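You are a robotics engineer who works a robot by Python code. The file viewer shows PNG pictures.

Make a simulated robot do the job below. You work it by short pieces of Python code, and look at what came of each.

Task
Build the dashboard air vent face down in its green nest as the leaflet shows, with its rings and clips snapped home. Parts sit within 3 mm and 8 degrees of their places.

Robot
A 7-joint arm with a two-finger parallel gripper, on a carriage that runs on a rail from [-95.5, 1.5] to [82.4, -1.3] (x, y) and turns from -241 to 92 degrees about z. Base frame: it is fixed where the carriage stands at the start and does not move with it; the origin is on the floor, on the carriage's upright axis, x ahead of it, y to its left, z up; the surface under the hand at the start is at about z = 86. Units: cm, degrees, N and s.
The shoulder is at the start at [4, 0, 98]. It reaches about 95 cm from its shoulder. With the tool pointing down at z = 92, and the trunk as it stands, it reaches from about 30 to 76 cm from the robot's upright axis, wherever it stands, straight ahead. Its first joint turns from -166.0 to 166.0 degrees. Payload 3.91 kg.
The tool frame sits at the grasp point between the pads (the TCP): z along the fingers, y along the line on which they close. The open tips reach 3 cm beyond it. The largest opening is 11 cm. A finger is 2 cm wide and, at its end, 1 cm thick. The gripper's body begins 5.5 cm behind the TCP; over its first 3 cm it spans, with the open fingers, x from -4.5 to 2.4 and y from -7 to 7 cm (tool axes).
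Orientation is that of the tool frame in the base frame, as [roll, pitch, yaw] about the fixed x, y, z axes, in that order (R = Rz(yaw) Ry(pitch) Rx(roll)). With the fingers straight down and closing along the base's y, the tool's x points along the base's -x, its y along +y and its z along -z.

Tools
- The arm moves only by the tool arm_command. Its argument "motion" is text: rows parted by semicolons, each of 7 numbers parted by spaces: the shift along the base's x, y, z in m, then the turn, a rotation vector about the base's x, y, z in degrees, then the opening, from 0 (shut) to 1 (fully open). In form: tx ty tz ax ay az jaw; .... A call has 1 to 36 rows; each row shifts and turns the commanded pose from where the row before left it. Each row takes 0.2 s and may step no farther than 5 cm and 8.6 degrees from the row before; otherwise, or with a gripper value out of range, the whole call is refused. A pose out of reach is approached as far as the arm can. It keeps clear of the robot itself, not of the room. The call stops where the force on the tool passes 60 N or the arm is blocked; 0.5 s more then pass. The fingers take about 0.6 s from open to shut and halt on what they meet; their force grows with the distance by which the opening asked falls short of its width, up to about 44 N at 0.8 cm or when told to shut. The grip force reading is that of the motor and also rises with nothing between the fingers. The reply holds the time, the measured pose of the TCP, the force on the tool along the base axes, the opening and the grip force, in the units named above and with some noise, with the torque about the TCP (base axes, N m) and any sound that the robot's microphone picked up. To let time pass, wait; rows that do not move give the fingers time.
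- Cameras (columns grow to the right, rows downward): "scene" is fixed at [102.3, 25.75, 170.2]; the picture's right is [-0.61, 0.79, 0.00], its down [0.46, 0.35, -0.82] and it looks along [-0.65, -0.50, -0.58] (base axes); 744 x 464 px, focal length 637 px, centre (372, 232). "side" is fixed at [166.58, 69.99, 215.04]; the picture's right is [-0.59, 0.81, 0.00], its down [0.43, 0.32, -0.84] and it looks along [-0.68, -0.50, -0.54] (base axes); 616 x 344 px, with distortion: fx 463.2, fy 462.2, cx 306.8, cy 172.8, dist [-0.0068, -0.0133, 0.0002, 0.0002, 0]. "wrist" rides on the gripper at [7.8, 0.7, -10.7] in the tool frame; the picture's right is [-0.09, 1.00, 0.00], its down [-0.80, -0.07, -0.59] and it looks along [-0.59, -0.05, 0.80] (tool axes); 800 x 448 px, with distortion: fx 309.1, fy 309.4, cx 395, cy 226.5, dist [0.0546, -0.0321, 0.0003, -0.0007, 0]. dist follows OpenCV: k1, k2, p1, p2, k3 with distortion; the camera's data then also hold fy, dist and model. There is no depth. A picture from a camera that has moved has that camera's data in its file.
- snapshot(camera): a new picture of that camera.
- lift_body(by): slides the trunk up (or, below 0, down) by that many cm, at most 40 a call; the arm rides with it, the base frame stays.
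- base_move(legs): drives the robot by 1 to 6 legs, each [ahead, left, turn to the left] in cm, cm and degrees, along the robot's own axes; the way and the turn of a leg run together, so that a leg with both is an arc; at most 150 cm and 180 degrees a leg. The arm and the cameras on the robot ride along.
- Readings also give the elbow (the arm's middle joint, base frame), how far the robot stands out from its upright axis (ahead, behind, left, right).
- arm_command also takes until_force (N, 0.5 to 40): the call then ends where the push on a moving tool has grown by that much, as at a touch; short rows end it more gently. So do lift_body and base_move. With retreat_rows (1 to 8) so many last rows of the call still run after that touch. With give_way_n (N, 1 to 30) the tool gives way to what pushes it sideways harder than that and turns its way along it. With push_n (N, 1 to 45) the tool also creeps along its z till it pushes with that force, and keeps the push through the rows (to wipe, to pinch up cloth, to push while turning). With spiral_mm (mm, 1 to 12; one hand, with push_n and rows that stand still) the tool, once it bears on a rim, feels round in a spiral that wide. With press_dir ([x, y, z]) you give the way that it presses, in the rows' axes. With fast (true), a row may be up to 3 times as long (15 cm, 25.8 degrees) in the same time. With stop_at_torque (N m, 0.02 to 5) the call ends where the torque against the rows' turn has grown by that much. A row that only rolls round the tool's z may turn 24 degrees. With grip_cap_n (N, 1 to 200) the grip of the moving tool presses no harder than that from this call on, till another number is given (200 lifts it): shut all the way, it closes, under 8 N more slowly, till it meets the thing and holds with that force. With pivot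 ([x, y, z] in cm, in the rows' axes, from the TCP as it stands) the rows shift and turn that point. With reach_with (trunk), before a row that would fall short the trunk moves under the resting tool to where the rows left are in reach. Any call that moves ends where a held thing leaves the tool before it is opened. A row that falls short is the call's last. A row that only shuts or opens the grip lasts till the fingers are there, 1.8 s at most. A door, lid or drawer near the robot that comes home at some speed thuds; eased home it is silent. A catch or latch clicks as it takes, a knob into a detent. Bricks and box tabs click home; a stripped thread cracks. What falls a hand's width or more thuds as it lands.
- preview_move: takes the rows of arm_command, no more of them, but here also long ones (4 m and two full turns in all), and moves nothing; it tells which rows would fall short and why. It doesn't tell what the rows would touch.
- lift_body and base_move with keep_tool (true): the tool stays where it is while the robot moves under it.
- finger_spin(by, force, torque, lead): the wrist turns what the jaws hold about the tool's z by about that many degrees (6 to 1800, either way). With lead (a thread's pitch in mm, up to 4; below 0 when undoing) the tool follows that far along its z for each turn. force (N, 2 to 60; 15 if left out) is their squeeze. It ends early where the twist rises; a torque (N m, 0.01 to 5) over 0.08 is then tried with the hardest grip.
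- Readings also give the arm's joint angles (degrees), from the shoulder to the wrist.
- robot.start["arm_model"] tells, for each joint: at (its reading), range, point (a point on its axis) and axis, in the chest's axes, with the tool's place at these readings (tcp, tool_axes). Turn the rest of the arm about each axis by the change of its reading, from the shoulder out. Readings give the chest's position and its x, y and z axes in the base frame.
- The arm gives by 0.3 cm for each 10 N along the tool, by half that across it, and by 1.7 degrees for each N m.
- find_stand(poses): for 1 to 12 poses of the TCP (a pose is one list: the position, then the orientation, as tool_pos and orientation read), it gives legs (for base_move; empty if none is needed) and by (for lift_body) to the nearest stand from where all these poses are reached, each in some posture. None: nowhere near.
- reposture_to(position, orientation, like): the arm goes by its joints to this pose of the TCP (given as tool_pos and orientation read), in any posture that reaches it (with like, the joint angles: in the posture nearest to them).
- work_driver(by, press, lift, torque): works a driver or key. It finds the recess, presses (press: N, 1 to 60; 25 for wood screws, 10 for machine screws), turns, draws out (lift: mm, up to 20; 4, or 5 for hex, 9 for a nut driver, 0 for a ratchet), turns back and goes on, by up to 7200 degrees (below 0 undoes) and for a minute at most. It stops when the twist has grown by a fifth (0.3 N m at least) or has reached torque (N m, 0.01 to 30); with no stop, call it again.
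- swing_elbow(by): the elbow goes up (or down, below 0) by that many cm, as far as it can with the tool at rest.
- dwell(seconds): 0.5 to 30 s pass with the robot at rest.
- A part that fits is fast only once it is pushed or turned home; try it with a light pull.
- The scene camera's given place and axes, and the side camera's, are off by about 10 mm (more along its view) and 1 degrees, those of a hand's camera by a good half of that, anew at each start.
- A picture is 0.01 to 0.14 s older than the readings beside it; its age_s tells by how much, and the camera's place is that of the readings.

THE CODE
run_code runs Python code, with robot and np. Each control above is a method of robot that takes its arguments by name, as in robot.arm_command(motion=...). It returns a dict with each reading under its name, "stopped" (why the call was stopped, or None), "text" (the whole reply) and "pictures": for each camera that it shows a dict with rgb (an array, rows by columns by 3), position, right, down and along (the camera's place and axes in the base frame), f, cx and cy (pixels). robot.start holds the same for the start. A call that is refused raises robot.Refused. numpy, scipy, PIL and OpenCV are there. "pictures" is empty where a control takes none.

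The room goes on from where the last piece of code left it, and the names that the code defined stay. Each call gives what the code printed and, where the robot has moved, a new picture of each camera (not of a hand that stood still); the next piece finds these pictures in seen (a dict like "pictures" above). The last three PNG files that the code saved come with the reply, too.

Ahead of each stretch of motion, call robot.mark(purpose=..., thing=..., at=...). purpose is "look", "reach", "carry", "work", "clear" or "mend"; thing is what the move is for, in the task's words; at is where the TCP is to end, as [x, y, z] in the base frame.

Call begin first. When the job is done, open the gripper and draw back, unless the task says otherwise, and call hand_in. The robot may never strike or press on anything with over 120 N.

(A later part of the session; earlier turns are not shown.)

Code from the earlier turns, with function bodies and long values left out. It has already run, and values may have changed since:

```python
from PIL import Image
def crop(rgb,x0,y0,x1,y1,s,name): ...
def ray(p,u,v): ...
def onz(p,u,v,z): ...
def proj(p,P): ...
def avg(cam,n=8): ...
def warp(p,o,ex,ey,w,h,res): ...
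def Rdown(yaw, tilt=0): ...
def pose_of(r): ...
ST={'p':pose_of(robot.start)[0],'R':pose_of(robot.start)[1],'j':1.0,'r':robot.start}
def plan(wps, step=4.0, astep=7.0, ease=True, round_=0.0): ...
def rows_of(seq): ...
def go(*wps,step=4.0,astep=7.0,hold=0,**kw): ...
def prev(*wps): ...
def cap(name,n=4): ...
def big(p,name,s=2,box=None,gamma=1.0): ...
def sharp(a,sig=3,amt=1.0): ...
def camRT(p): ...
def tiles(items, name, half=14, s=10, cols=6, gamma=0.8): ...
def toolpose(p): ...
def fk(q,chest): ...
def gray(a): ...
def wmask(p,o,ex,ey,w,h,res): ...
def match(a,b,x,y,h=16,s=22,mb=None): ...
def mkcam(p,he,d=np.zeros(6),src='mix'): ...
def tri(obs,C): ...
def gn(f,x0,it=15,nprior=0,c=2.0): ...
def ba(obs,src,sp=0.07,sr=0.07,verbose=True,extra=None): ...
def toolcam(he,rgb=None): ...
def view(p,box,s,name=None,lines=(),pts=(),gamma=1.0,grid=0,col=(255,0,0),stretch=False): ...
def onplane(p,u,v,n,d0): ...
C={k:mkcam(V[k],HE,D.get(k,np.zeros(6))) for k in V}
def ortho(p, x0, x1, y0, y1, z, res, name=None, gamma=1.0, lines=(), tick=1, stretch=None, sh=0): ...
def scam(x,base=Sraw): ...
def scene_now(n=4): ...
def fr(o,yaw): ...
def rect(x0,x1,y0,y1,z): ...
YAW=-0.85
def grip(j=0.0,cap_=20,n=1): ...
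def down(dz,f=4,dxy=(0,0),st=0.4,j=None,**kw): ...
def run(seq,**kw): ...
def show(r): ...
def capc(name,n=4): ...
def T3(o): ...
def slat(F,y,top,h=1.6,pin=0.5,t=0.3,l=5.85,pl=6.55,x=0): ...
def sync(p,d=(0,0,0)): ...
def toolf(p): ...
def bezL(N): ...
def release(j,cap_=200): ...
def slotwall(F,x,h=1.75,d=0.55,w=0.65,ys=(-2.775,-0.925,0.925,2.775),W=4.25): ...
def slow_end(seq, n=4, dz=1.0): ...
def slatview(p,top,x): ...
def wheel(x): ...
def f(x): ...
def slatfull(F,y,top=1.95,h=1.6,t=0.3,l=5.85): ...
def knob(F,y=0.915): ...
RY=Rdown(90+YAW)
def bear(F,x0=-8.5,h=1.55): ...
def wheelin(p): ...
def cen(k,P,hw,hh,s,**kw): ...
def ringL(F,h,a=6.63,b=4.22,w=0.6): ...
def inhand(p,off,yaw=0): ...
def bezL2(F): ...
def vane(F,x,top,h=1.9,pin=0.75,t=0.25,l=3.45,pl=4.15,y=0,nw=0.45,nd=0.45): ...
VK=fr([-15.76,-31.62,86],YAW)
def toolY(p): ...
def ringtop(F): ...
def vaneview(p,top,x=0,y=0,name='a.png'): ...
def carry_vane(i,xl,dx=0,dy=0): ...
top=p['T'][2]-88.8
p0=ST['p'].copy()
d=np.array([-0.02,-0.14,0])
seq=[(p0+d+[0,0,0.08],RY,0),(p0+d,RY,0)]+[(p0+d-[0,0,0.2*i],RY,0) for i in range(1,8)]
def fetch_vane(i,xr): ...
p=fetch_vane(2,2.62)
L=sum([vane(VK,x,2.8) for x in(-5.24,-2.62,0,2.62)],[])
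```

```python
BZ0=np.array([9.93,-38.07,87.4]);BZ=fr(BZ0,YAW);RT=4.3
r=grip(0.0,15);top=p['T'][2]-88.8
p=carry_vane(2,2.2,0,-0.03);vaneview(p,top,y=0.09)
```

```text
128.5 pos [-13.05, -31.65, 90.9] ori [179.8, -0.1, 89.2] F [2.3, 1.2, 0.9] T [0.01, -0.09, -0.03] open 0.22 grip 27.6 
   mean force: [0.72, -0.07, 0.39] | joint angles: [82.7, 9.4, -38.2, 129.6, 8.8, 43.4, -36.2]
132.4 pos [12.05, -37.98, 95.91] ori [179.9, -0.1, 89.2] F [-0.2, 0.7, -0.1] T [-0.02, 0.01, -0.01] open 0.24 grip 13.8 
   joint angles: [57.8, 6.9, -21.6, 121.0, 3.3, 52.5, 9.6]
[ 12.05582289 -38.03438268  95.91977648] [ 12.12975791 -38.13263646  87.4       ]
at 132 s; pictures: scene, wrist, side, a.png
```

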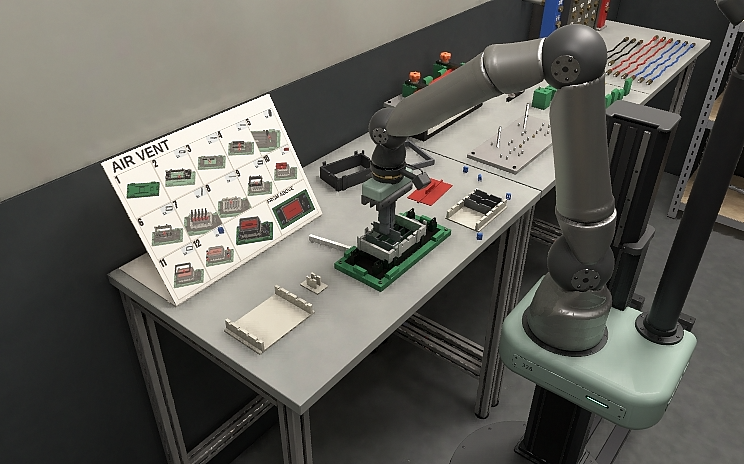

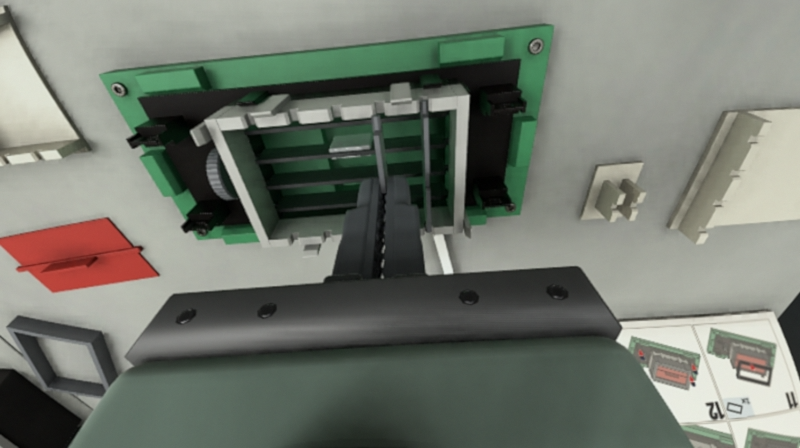

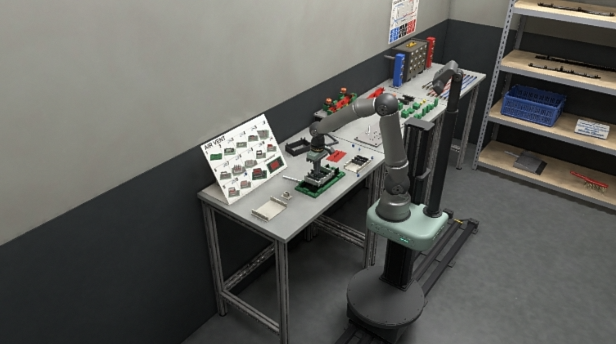

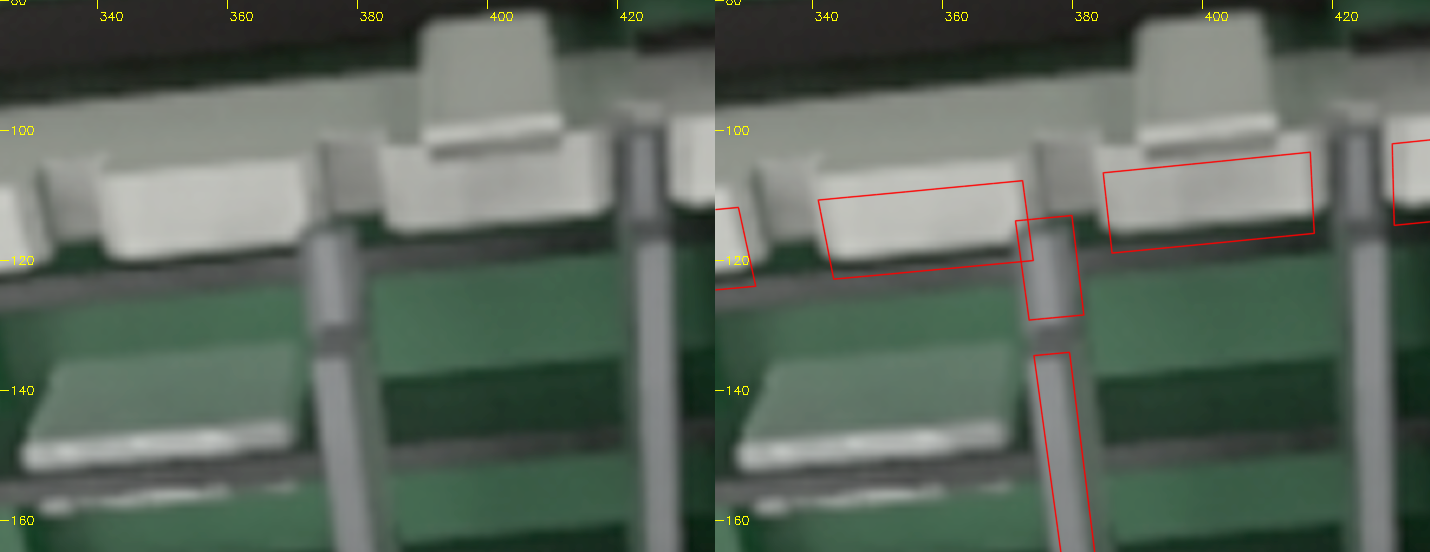

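```python
r=down(2.1,2.5,(0.08,0.0),st=0.22)
p=capc('v2e');print(p['T'],ST['p'],p['T'][2]-top);vaneview(p,top,y=0.07)
```

```text
134.7 pos [12.3, -38.06, 94.41] ori [179.9, 0.0, 89.0] F [-0.2, -0.2, 0.6] T [0.01, 0.0, 0.0] open 0.24 grip 14.3 STOP
   joint angles: [57.9, 8.5, -21.5, 122.2, 4.2, 50.0, 9.0] | stopped in row 9: the force on the tool changed by as much as was asked; the commanded pose now lies on the ro
[ 12.22455641 -38.13906891  94.35442562] [ 12.20975791 -38.13263646  94.41      ] 92.29263568317947
at 135 s; pictures: scene, wrist, side, a.png
```

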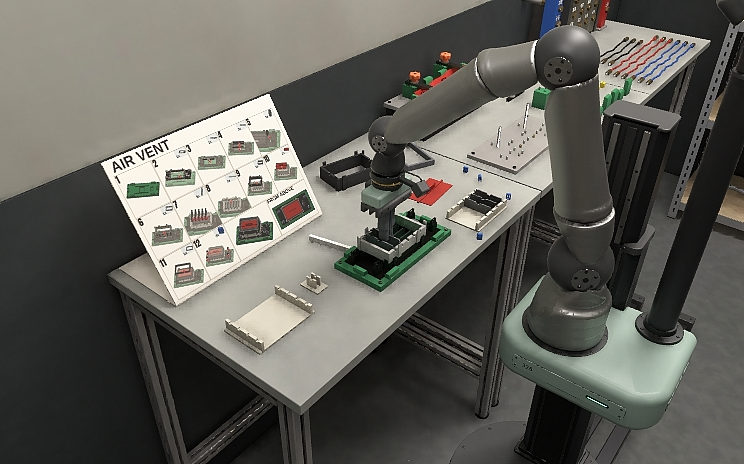

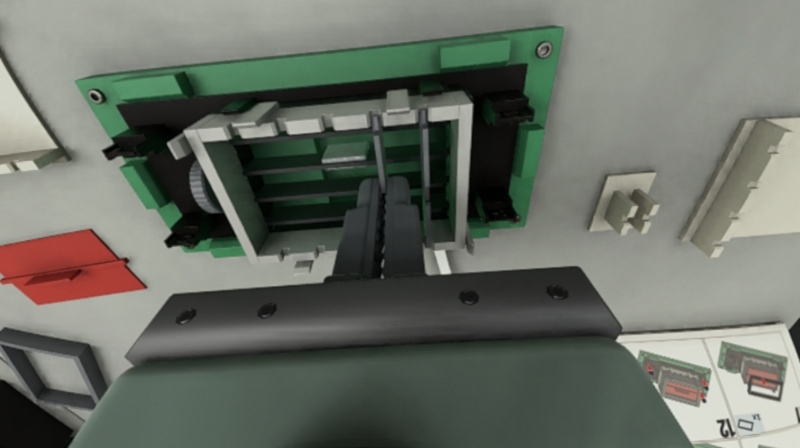

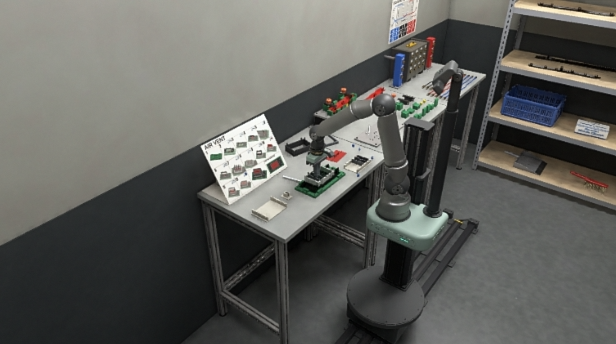

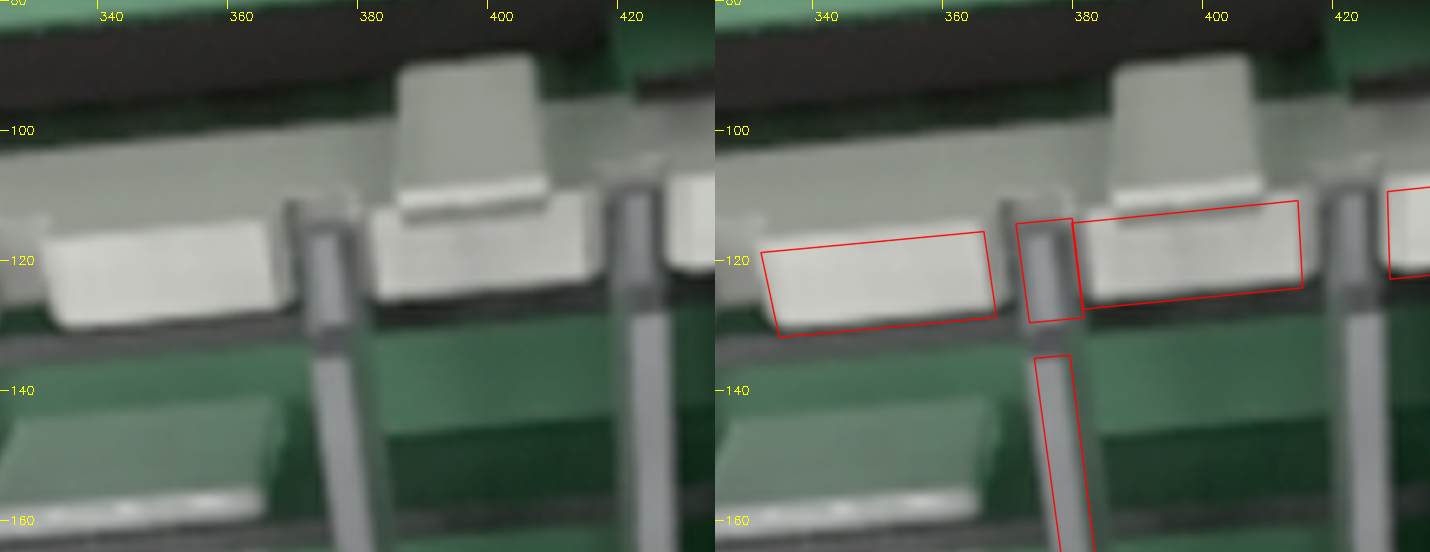

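```python
BZ0=np.array([9.94,-38.03,87.4]);BZ=fr(BZ0,YAW)
VK=fr([-15.70,-31.62,86],YAW)
def next_vane(i,xr,xl):
    global top
    robot.mark(purpose='clear',thing='vane %d'%(i-1),at=list(ST['p']+[0,0,3]))
    r=release(0.11)
    p=fetch_vane(i,xr)
    r=grip(0.0,15);top=p['T'][2]-88.8;dy=VK([xr,0,0])[1]-p['T'][1];print('dy',dy)
    p=carry_vane(i,xl,0.02,-dy*0.7);vaneview(p,top,y=dy);return p
p=next_vane(3,0,0)
```

```text
135.2 pos [12.31, -38.06, 94.41] ori [179.9, 0.0, 89.0] F [1.1, -0.6, -0.4] T [0.02, 0.0, 0.0] open 1.26 grip 0.1 
   mean force: [0.27, 0.2, 0.27] | joint angles: [57.9, 8.5, -21.5, 122.2, 4.2, 50.0, 9.0]
138.5 pos [-15.69, -31.64, 90.58] ori [179.9, 0.0, 89.0] F [0.1, 0.7, -0.2] T [0.01, 0.0, -0.02] open 1.66 grip 0.0 
   joint angles: [83.6, 12.3, -42.0, 127.7, 12.0, 43.8, -42.9]
[-15.73344248 -31.59711849  90.58082085] [-15.7  -31.62  86.  ]
139.5 pos [-15.53, -31.57, 90.6] ori [179.9, 0.0, 89.3] F [2.9, -0.8, 0.2] T [0.04, -0.06, -0.02] open 0.2 grip 38.1 
   mean force: [1.02, -0.18, 0.48] | joint angles: [83.5, 12.3, -42.0, 127.7, 12.1, 43.9, -42.8]
dy -0.022881514554551785
143.5 pos [9.81, -38.01, 95.71] ori [179.9, -0.1, 89.1] F [-0.1, -0.1, -0.2] T [-0.01, 0.02, -0.02] open 0.22 grip 14.6 
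   joint angles: [56.5, 6.8, -26.4, 122.0, 4.0, 51.9, 5.8]
[  9.88578336 -38.06146166  95.6153967 ] [  9.96       -38.01398294  87.4       ]
at 143 s; pictures: scene, wrist, side, a.png
```

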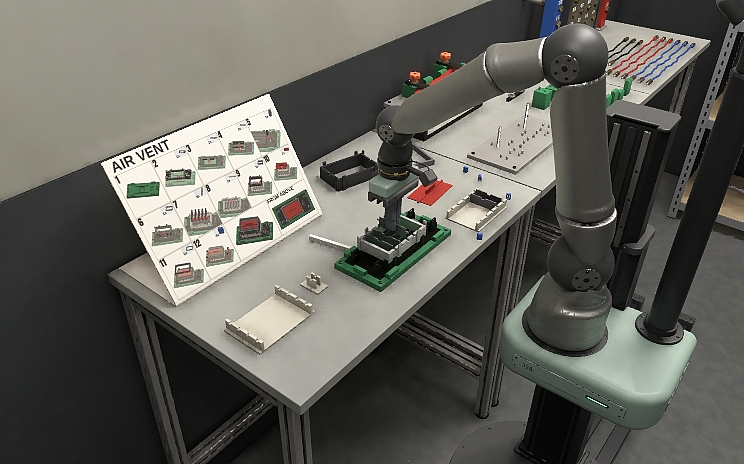

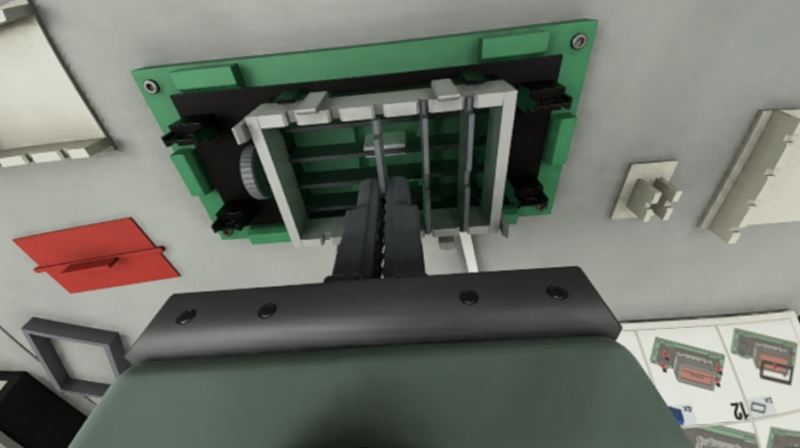

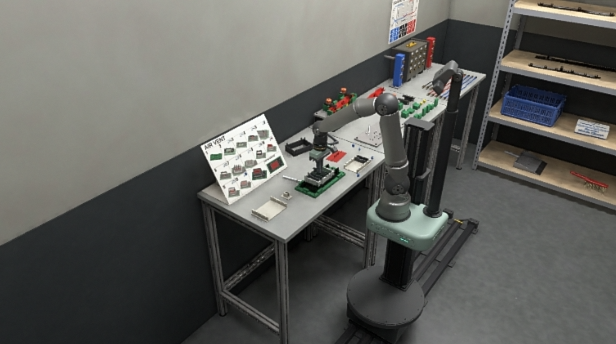

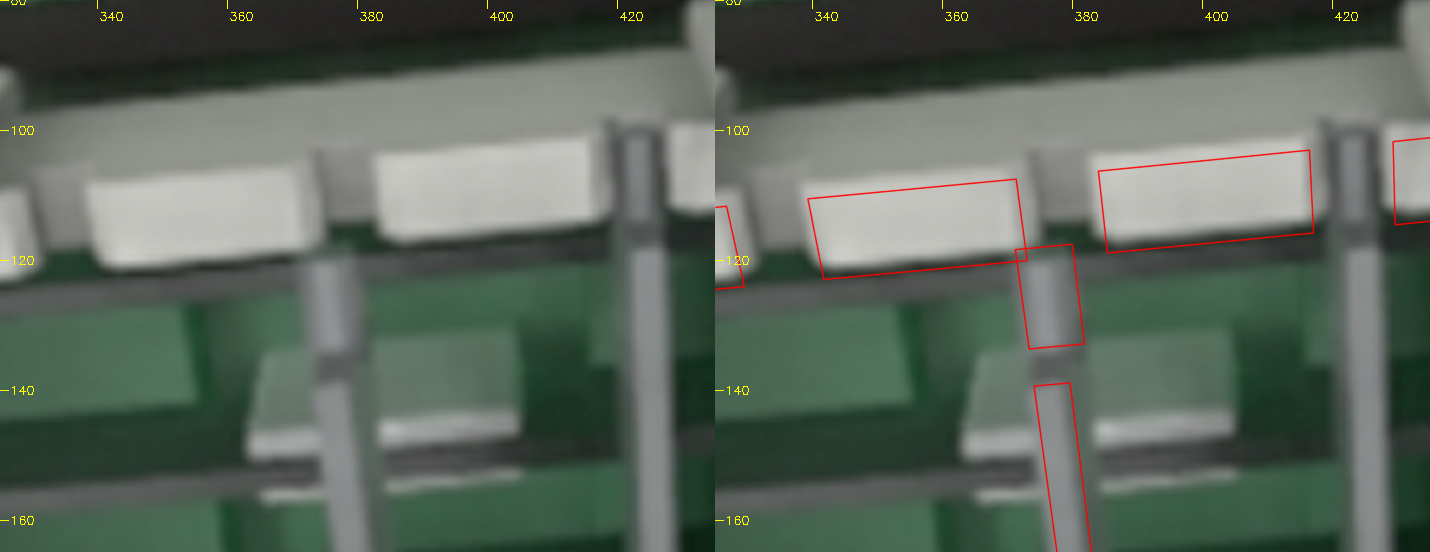

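```python
r=down(2.2,2.5,(0.02,0.10),st=0.22)
p=capc('v3e');print(p['T'],ST['p'],p['T'][2]-top);vaneview(p,top,y=0.0)
```

```text
145.8 pos [9.95, -37.71, 94.03] ori [179.9, -0.1, 89.1] F [0.6, -0.2, 0.0] T [-0.02, -0.04, 0.0] open 0.22 grip 14.4 STOP
   joint angles: [56.5, 8.0, -26.3, 123.6, 4.8, 49.3, 5.1] | stopped in row 9: the force on the tool changed by as much as was asked; the commanded pose now lies on the ro
[  9.94586608 -37.86656207  93.99976648] [  9.98       -37.91398294  94.03      ] 92.21894562971414
at 146 s; pictures: scene, wrist, side, a.png
```

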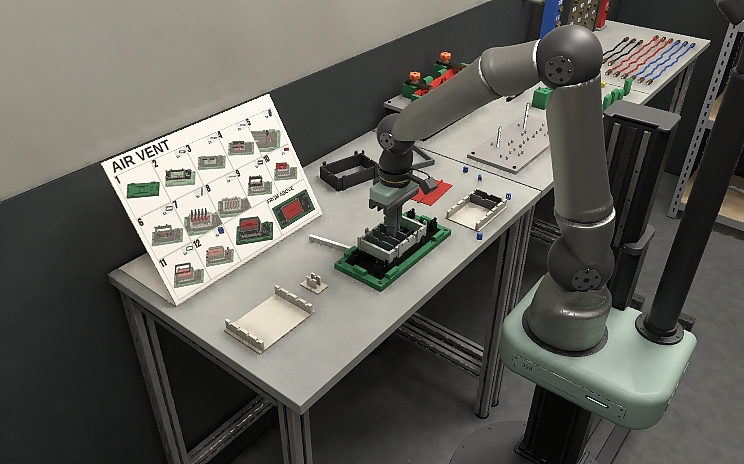

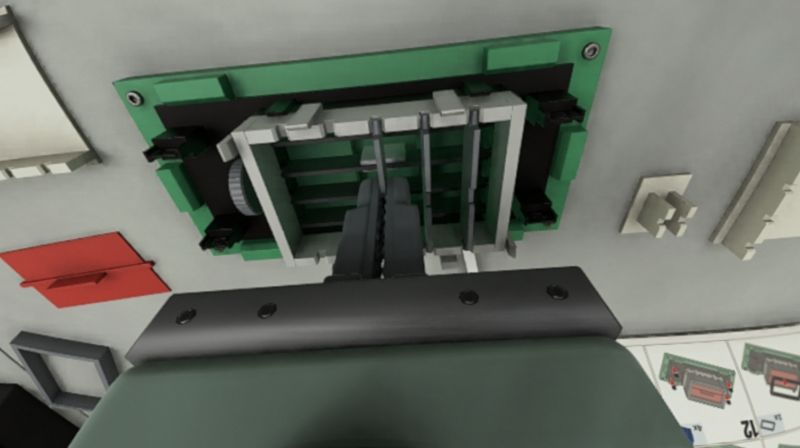

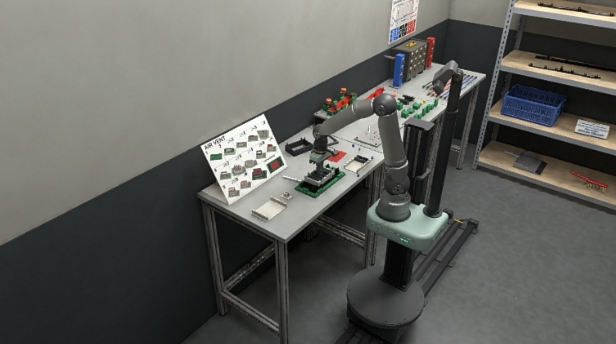

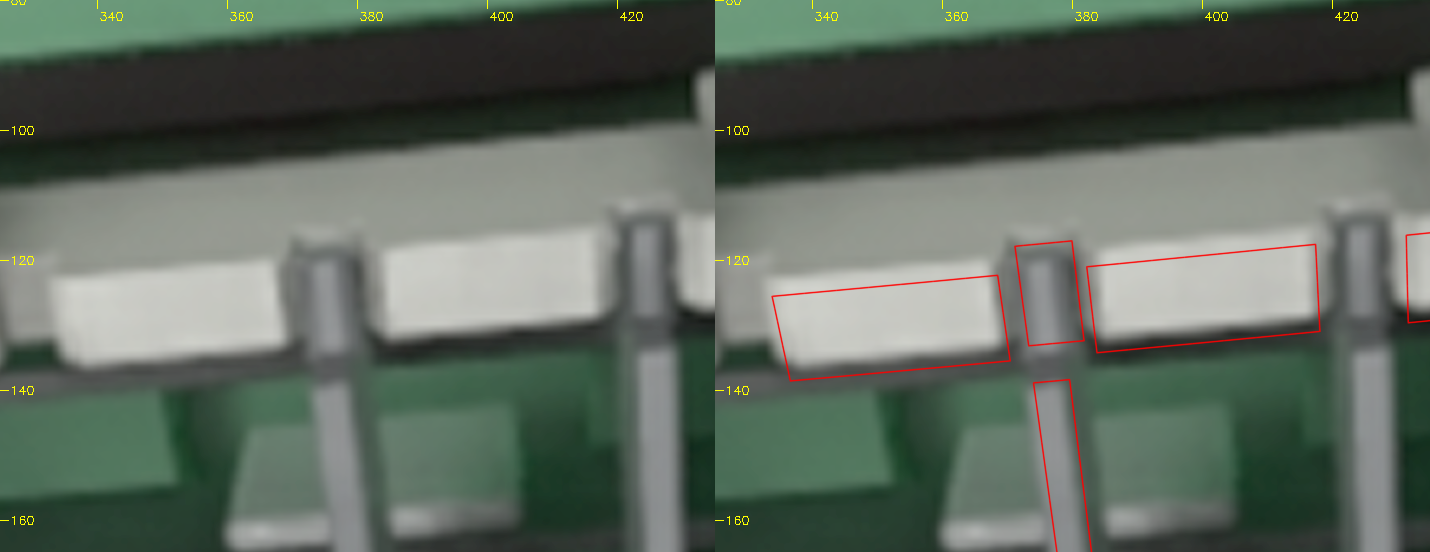

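```python
BZ0=np.array([9.94,-37.97,87.4]);BZ=fr(BZ0,YAW)
VK=fr([-15.60,-31.62,86],YAW)
p=next_vane(4,-2.62,-2.2)
```

```text
146.4 pos [9.95, -37.71, 94.03] ori [179.9, -0.1, 89.1] F [0.3, 1.1, 0.0] T [0.02, 0.01, 0.02] open 1.23 grip 0.0 
   mean force: [-0.32, -0.25, -0.07] | joint angles: [56.5, 8.0, -26.3, 123.6, 4.8, 49.3, 5.1]
149.7 pos [-18.15, -31.66, 90.7] ori [179.9, -0.1, 89.1] F [0.5, 0.7, 0.1] T [0.0, -0.02, -0.02] open 1.61 grip 0.1 
   joint angles: [85.2, 14.9, -44.4, 125.1, 14.9, 45.2, -48.3]
[-18.20293983 -31.75331739  90.72495315] [-18.21971169 -31.58113294  86.        ]
150.9 pos [-18.15, -31.64, 90.7] ori [179.9, -0.1, 89.1] F [-1.2, -0.1, 0.6] T [-0.02, -0.01, -0.01] open 0.2 grip 16.5 
   mean force: [-0.09, 0.03, 0.17] | joint angles: [85.2, 14.9, -44.4, 125.1, 14.9, 45.2, -48.3]
dy 0.17218444174854142
154.8 pos [7.96, -38.1, 95.94] ori [179.9, -0.1, 89.1] F [0.1, -0.3, 0.5] T [0.01, 0.01, 0.01] open 0.2 grip 17.2 
   joint angles: [55.7, 6.5, -30.4, 122.1, 4.3, 52.3, 2.4]
[  7.85989419 -38.14084832  95.88455151] [  7.76024209 -38.05789265  87.4       ]
at 155 s; pictures: scene, wrist, side, a.png
```

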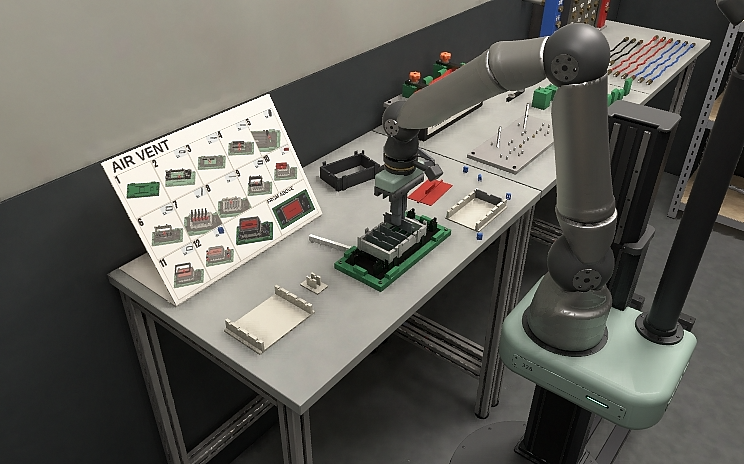

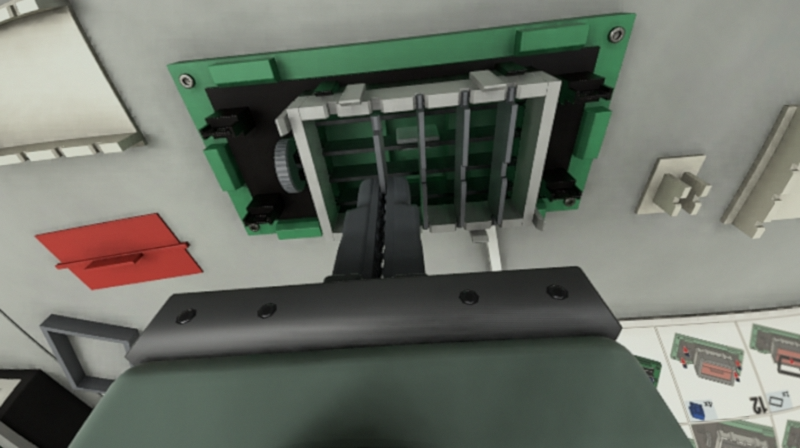

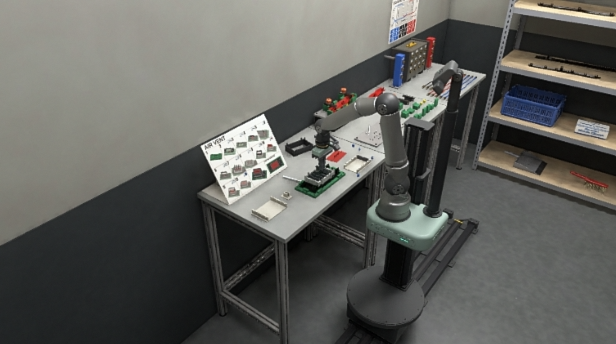

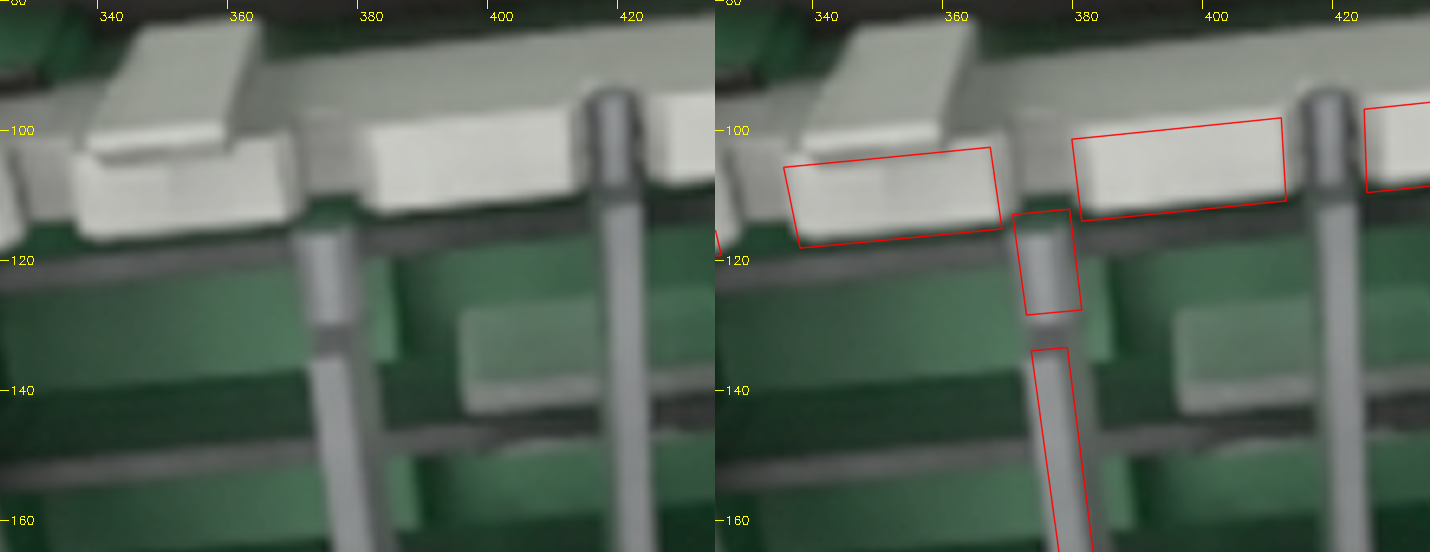

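```python
r=down(2.2,2.5,(-0.02,0.11),st=0.22)
p=capc('v4e');print(p['T'],ST['p'],p['T'][2]-top);vaneview(p,top,y=0.11)
```

```text
157.4 pos [7.8, -38.01, 93.92] ori [179.9, -0.1, 89.1] F [-0.1, 0.1, 0.6] T [-0.04, -0.02, -0.01] open 0.2 grip 17.4 STOP
   joint angles: [56.1, 8.4, -30.3, 123.8, 5.8, 48.9, 0.9] | stopped in row 10: the force on the tool changed by as much as was asked; the commanded pose now lies on the r
[  7.7808367  -38.06634156  93.85256302] [  7.74024209 -37.94789265  93.92      ] 91.9276098676338
at 157 s; pictures: scene, wrist, side, a.png
```

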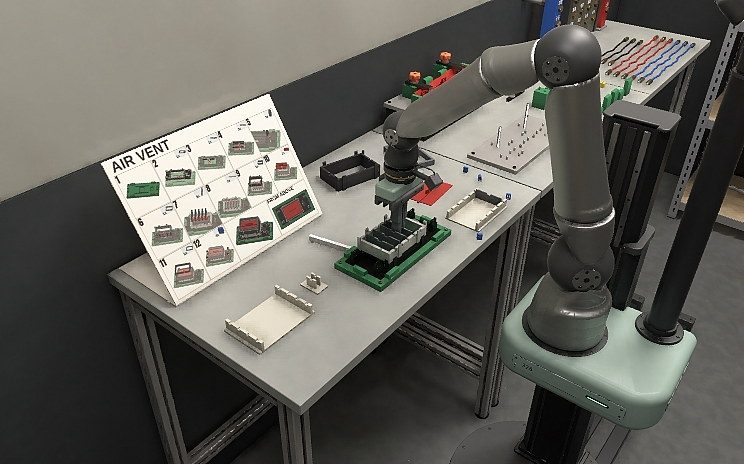

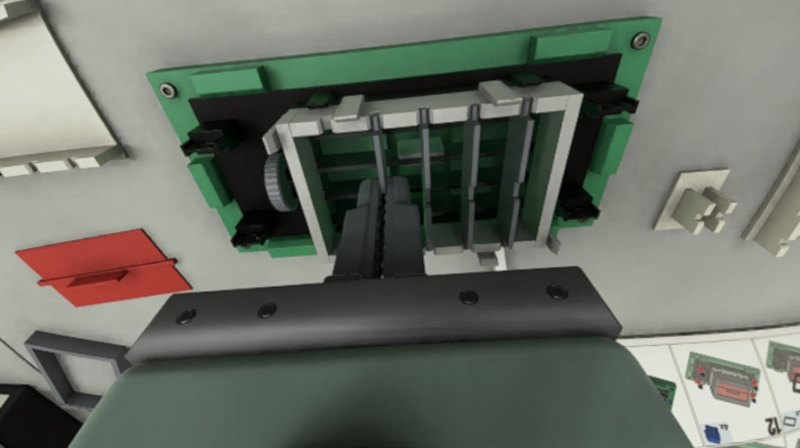

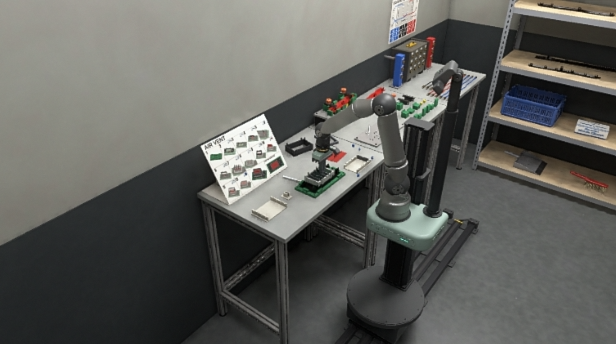

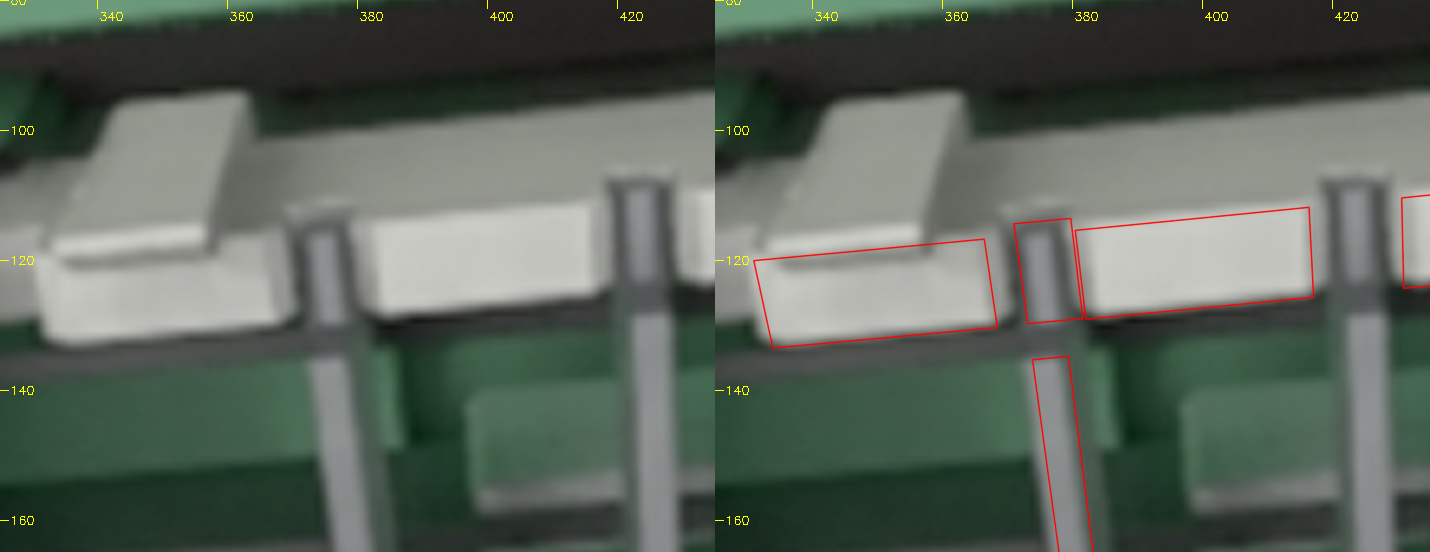

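```python
BZ0=np.array([9.95,-37.95,87.4]);BZ=fr(BZ0,YAW)
VK=fr([-15.60,-31.66,86],YAW)
p=next_vane(5,-5.24,-4.4)
```

```text
158.0 pos [7.79, -38.0, 93.91] ori [179.9, 0.0, 89.1] F [-0.5, 0.5, 0.6] T [-0.01, 0.0, -0.02] open 1.22 grip 0.0 
   mean force: [-0.52, -0.44, 0.1] | joint angles: [56.1, 8.4, -30.3, 123.9, 5.8, 48.9, 0.9]
161.3 pos [-20.76, -31.49, 90.73] ori [179.9, -0.1, 89.1] F [-0.4, -0.2, 0.4] T [0.01, 0.02, -0.01] open 1.64 grip 0.1 
   joint angles: [87.8, 17.7, -46.1, 122.6, 17.7, 46.4, -54.0]
[-20.82114933 -31.53648254  90.6591664 ] [-20.83942339 -31.58226589  86.        ]
162.3 pos [-20.74, -31.49, 90.74] ori [179.8, -0.1, 89.1] F [1.7, -0.4, 0.5] T [0.01, -0.03, -0.04] open 0.16 grip 41.7 
   mean force: [0.41, 0.02, -0.12] | joint angles: [87.9, 17.6, -46.0, 122.6, 17.7, 46.5, -54.1]
dy -0.04578334828054764
166.3 pos [5.7, -38.07, 95.75] ori [179.8, -0.1, 89.1] F [-0.3, 1.2, 0.9] T [-0.01, 0.02, 0.0] open 0.21 grip 15.2 
   joint angles: [55.2, 6.5, -34.4, 122.9, 4.9, 51.8, -1.5]
[  5.64155309 -37.98484234  95.64917286] [  5.57048418 -37.85267874  87.4       ]
at 166 s; pictures: scene, wrist, side, a.png
```

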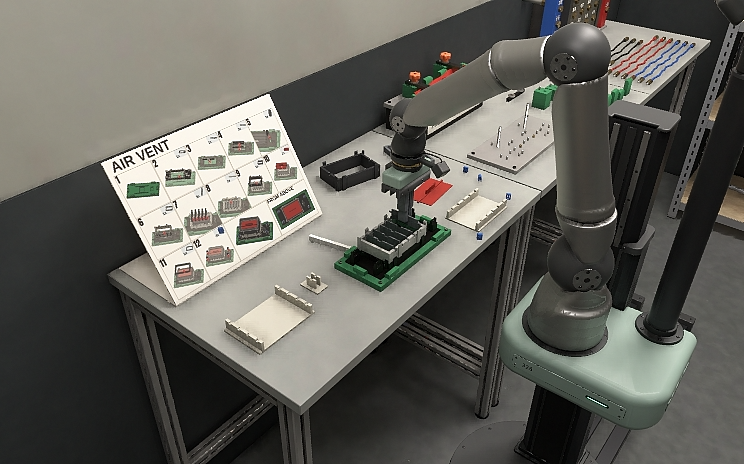

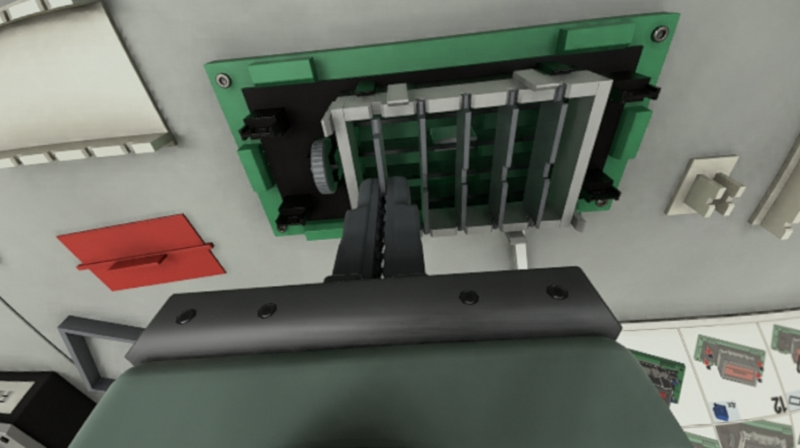

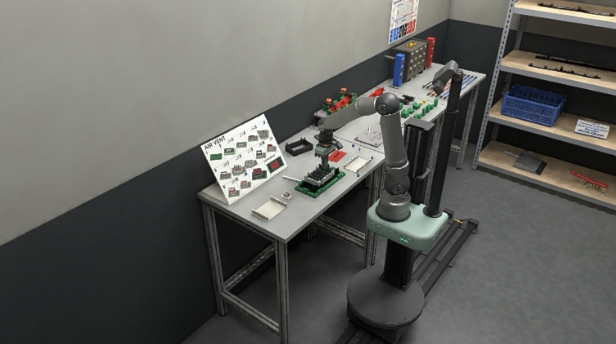

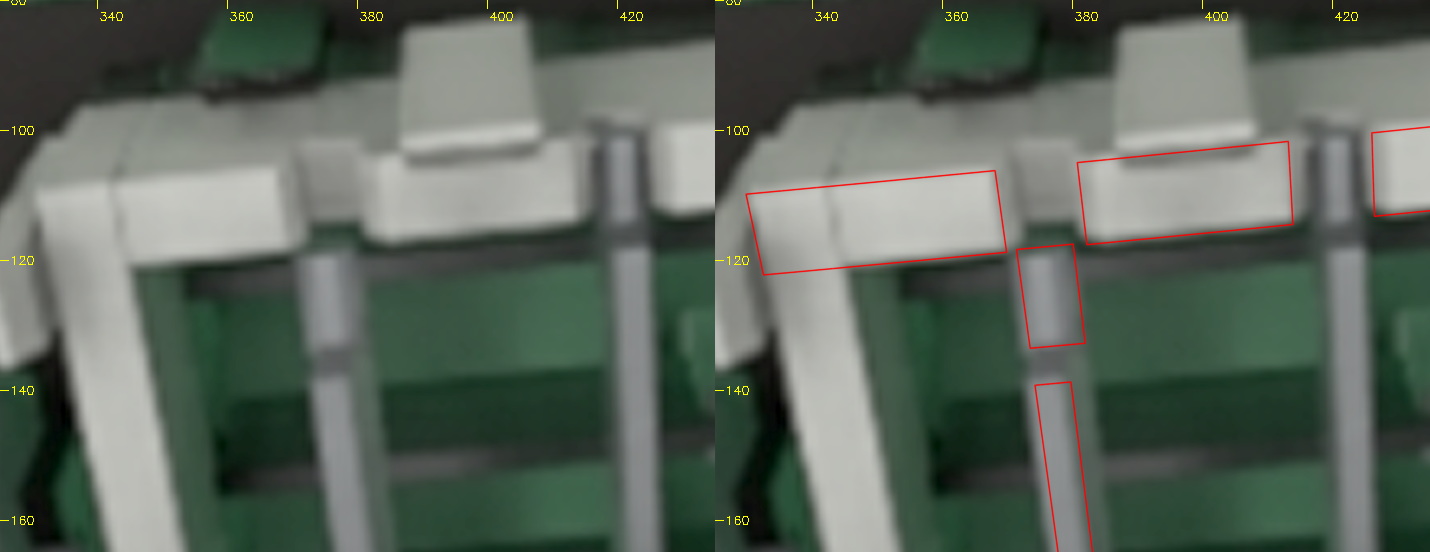

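```python
r=down(2.2,2.5,(-0.03,0.11),st=0.22)
p=capc('v5e');print(p['T'],ST['p'],p['T'][2]-top);vaneview(p,top,y=-0.03)
ims=[]
for k in('s2f','s4f','rack1','bez6'):
    u,v=proj(C[k],[15.7,-48.5,86.5])[0];ims.append(view(C[k],(int(u)-78,int(v)-55,int(u)+78,int(v)+55),5,gamma=1.0,grid=20))
Image.fromarray(np.vstack([np.hstack(ims[:2]),np.hstack(ims[2:])])).save('b.png')
```

```text
168.6 pos [5.63, -37.7, 94.1] ori [179.8, -0.1, 89.1] F [0.4, 0.0, -0.4] T [-0.01, -0.02, -0.02] open 0.21 grip 15.2 STOP
   joint angles: [55.5, 7.9, -34.3, 124.2, 6.1, 49.4, -2.6] | stopped in row 9: the force on the tool changed by as much as was asked; the commanded pose now lies on the ro
[  5.62275582 -37.81911611  94.10016227] [  5.54048418 -37.74267874  94.1       ] 92.24099587095921
at 169 s; pictures: scene, wrist, side, a.png, b.png
```

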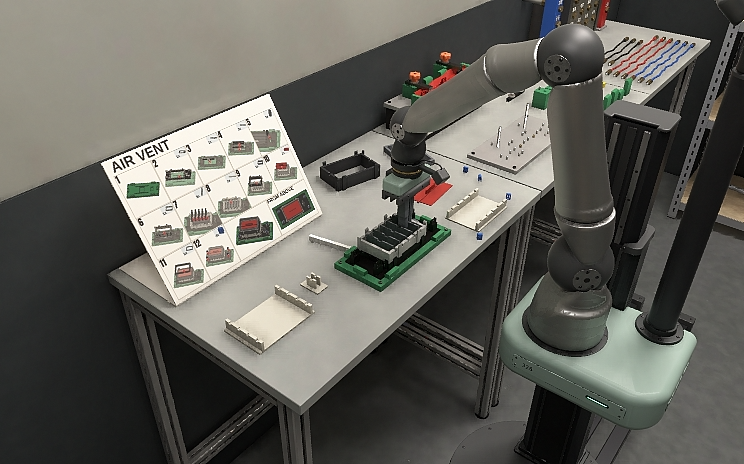

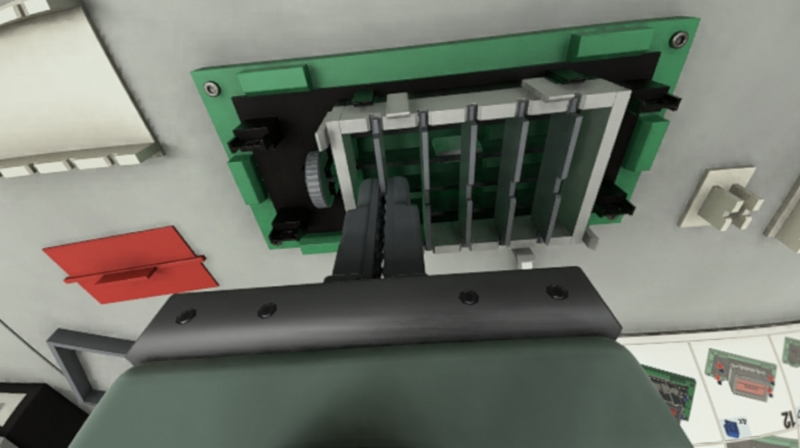

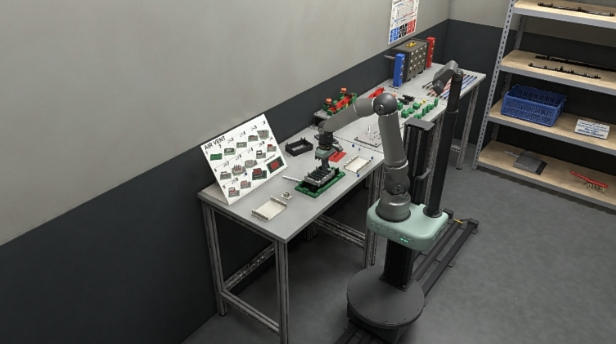

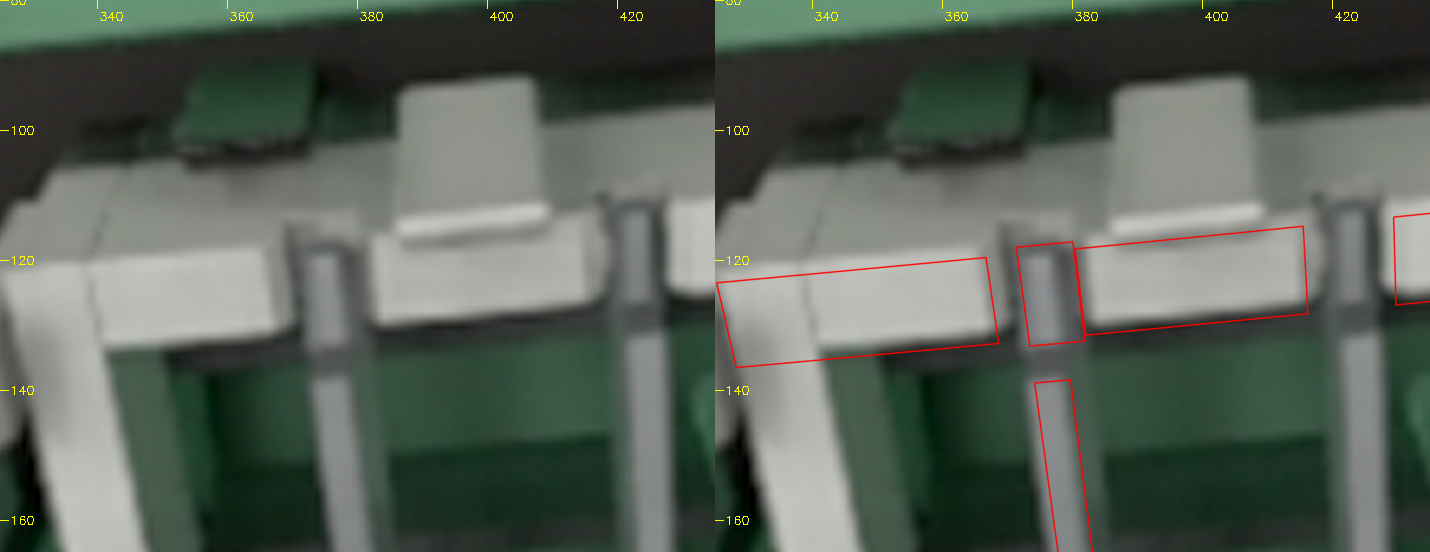

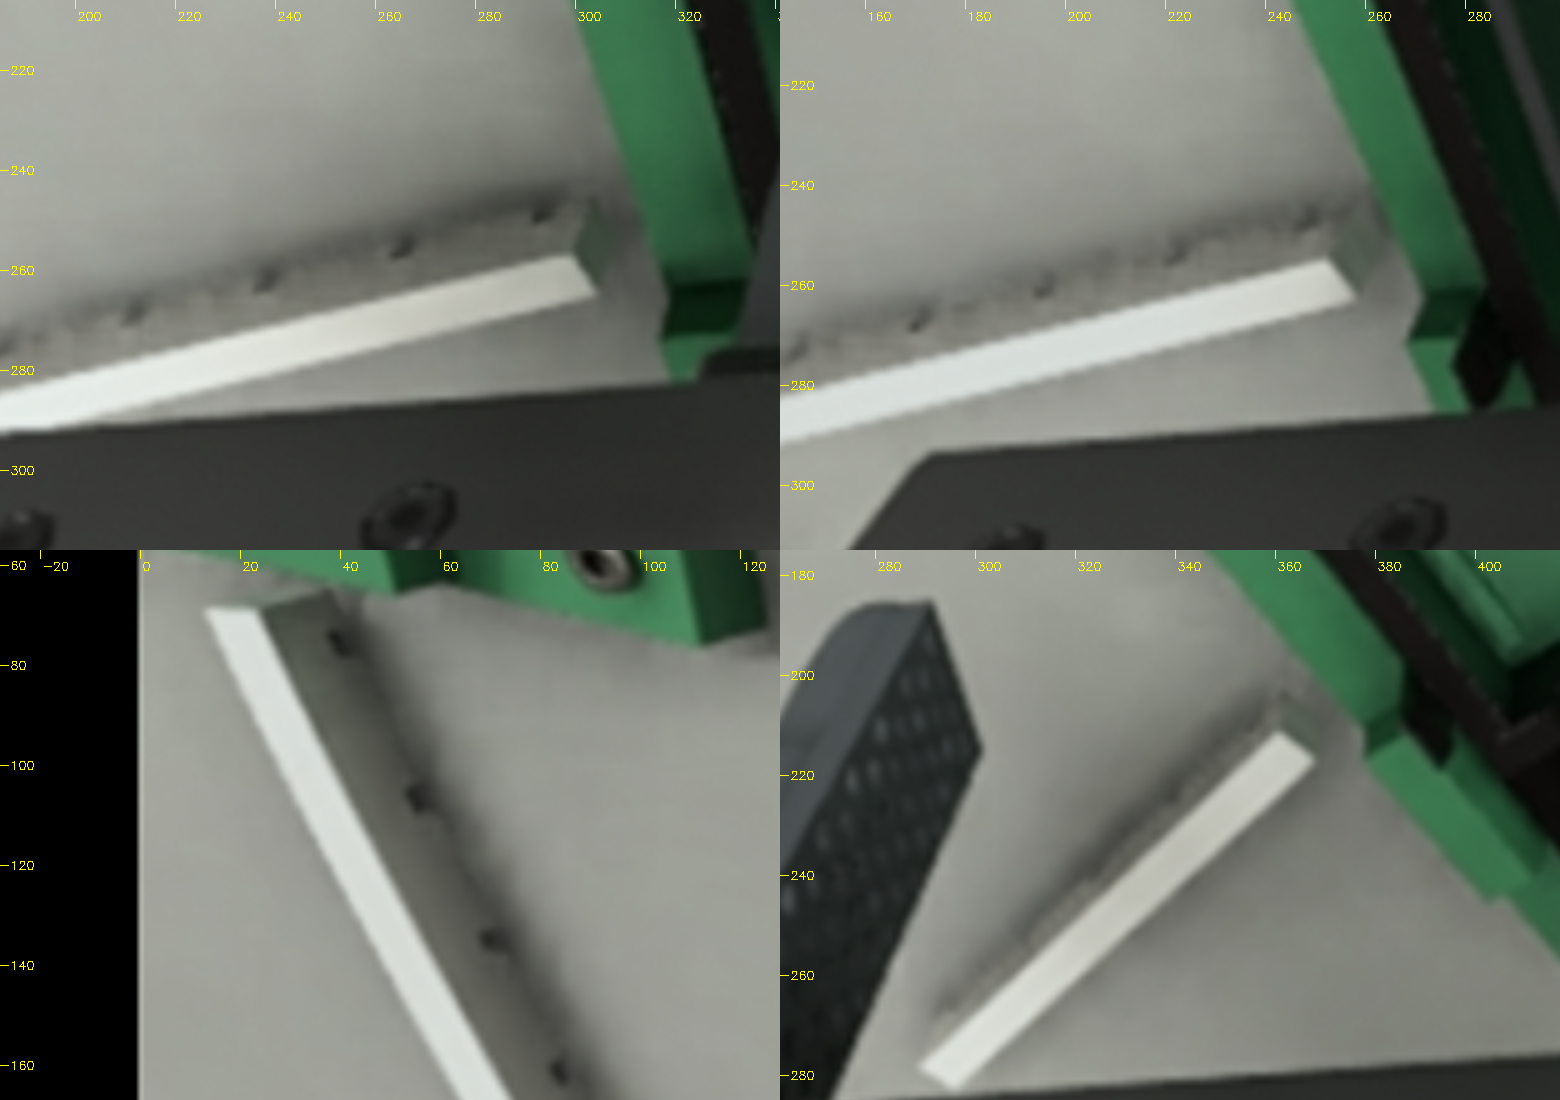

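```python
LK={}
for n,o in {'a':{'s2f':(299.5,257),'s4f':(252.3,254.7),'rack1':(13,68.5),'bez6':(360.7,211.2),'nest':(460.5,183.7)},'b':{'s2f':(304.5,264.5),'s4f':(258.3,262.5),'rack1':(23.3,68.7),'bez6':(368,217),'nest':(469.5,183)},
 'a2':{'bez6':(288.7,278.3),'nest':(475.7,265.7),'rack1':(82,197)},'b2':{'bez6':(296,283),'nest':(483.7,264.5),'rack1':(91,197)}}.items():
    P,e=T3(o);LK[n]=P;print(n,P.round(2),round(e,1))
c=np.mean(list(LK.values()),0);d=(LK['a']+LK['b']-LK['a2']-LK['b2'])/2;ang=np.degrees(np.arctan2(d[1],d[0]));print(c,np.linalg.norm(d[:2]),ang)
LF=fr([c[0],c[1],86],ang)
def link(F,h=1.35,l=5.0,w=0.35,nd=0.35,side=1):
    o=[F(rect(-l,l,-w,w,h)),F([(-l,side*w,h),(-l,side*w,0),(l,side*w,0),(l,side*w,h)])]
    for x in(-4.4,-2.2,0,2.2,4.4):o.append(F([(x-0.22,side*w,0),(x-0.22,side*w,nd),(x+0.22,side*w,nd),(x+0.22,side*w,0)]))
    return o
a=view(C['s4f'],(120,235,270,300),10,gamma=1.0,grid=20,lines=link(LF,c[2]-86));b=view(C['s4f'],(120,235,270,300),10,gamma=1.0,stretch=(60,200))
Image.fromarray(np.vstack([a,b])).save('a.png')
```

```text
a [ 14.8  -45.32  87.43] 2.1
b [ 15.57 -45.22  87.41] 1.6
a2 [ 16.68 -55.31  87.4 ] 0.5
b2 [ 17.47 -55.11  87.47] 0.9
[ 16.12707249 -50.23902221  87.42741873] 10.112442838190054 100.78143075202756
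at 169 s; pictures: a.png
```

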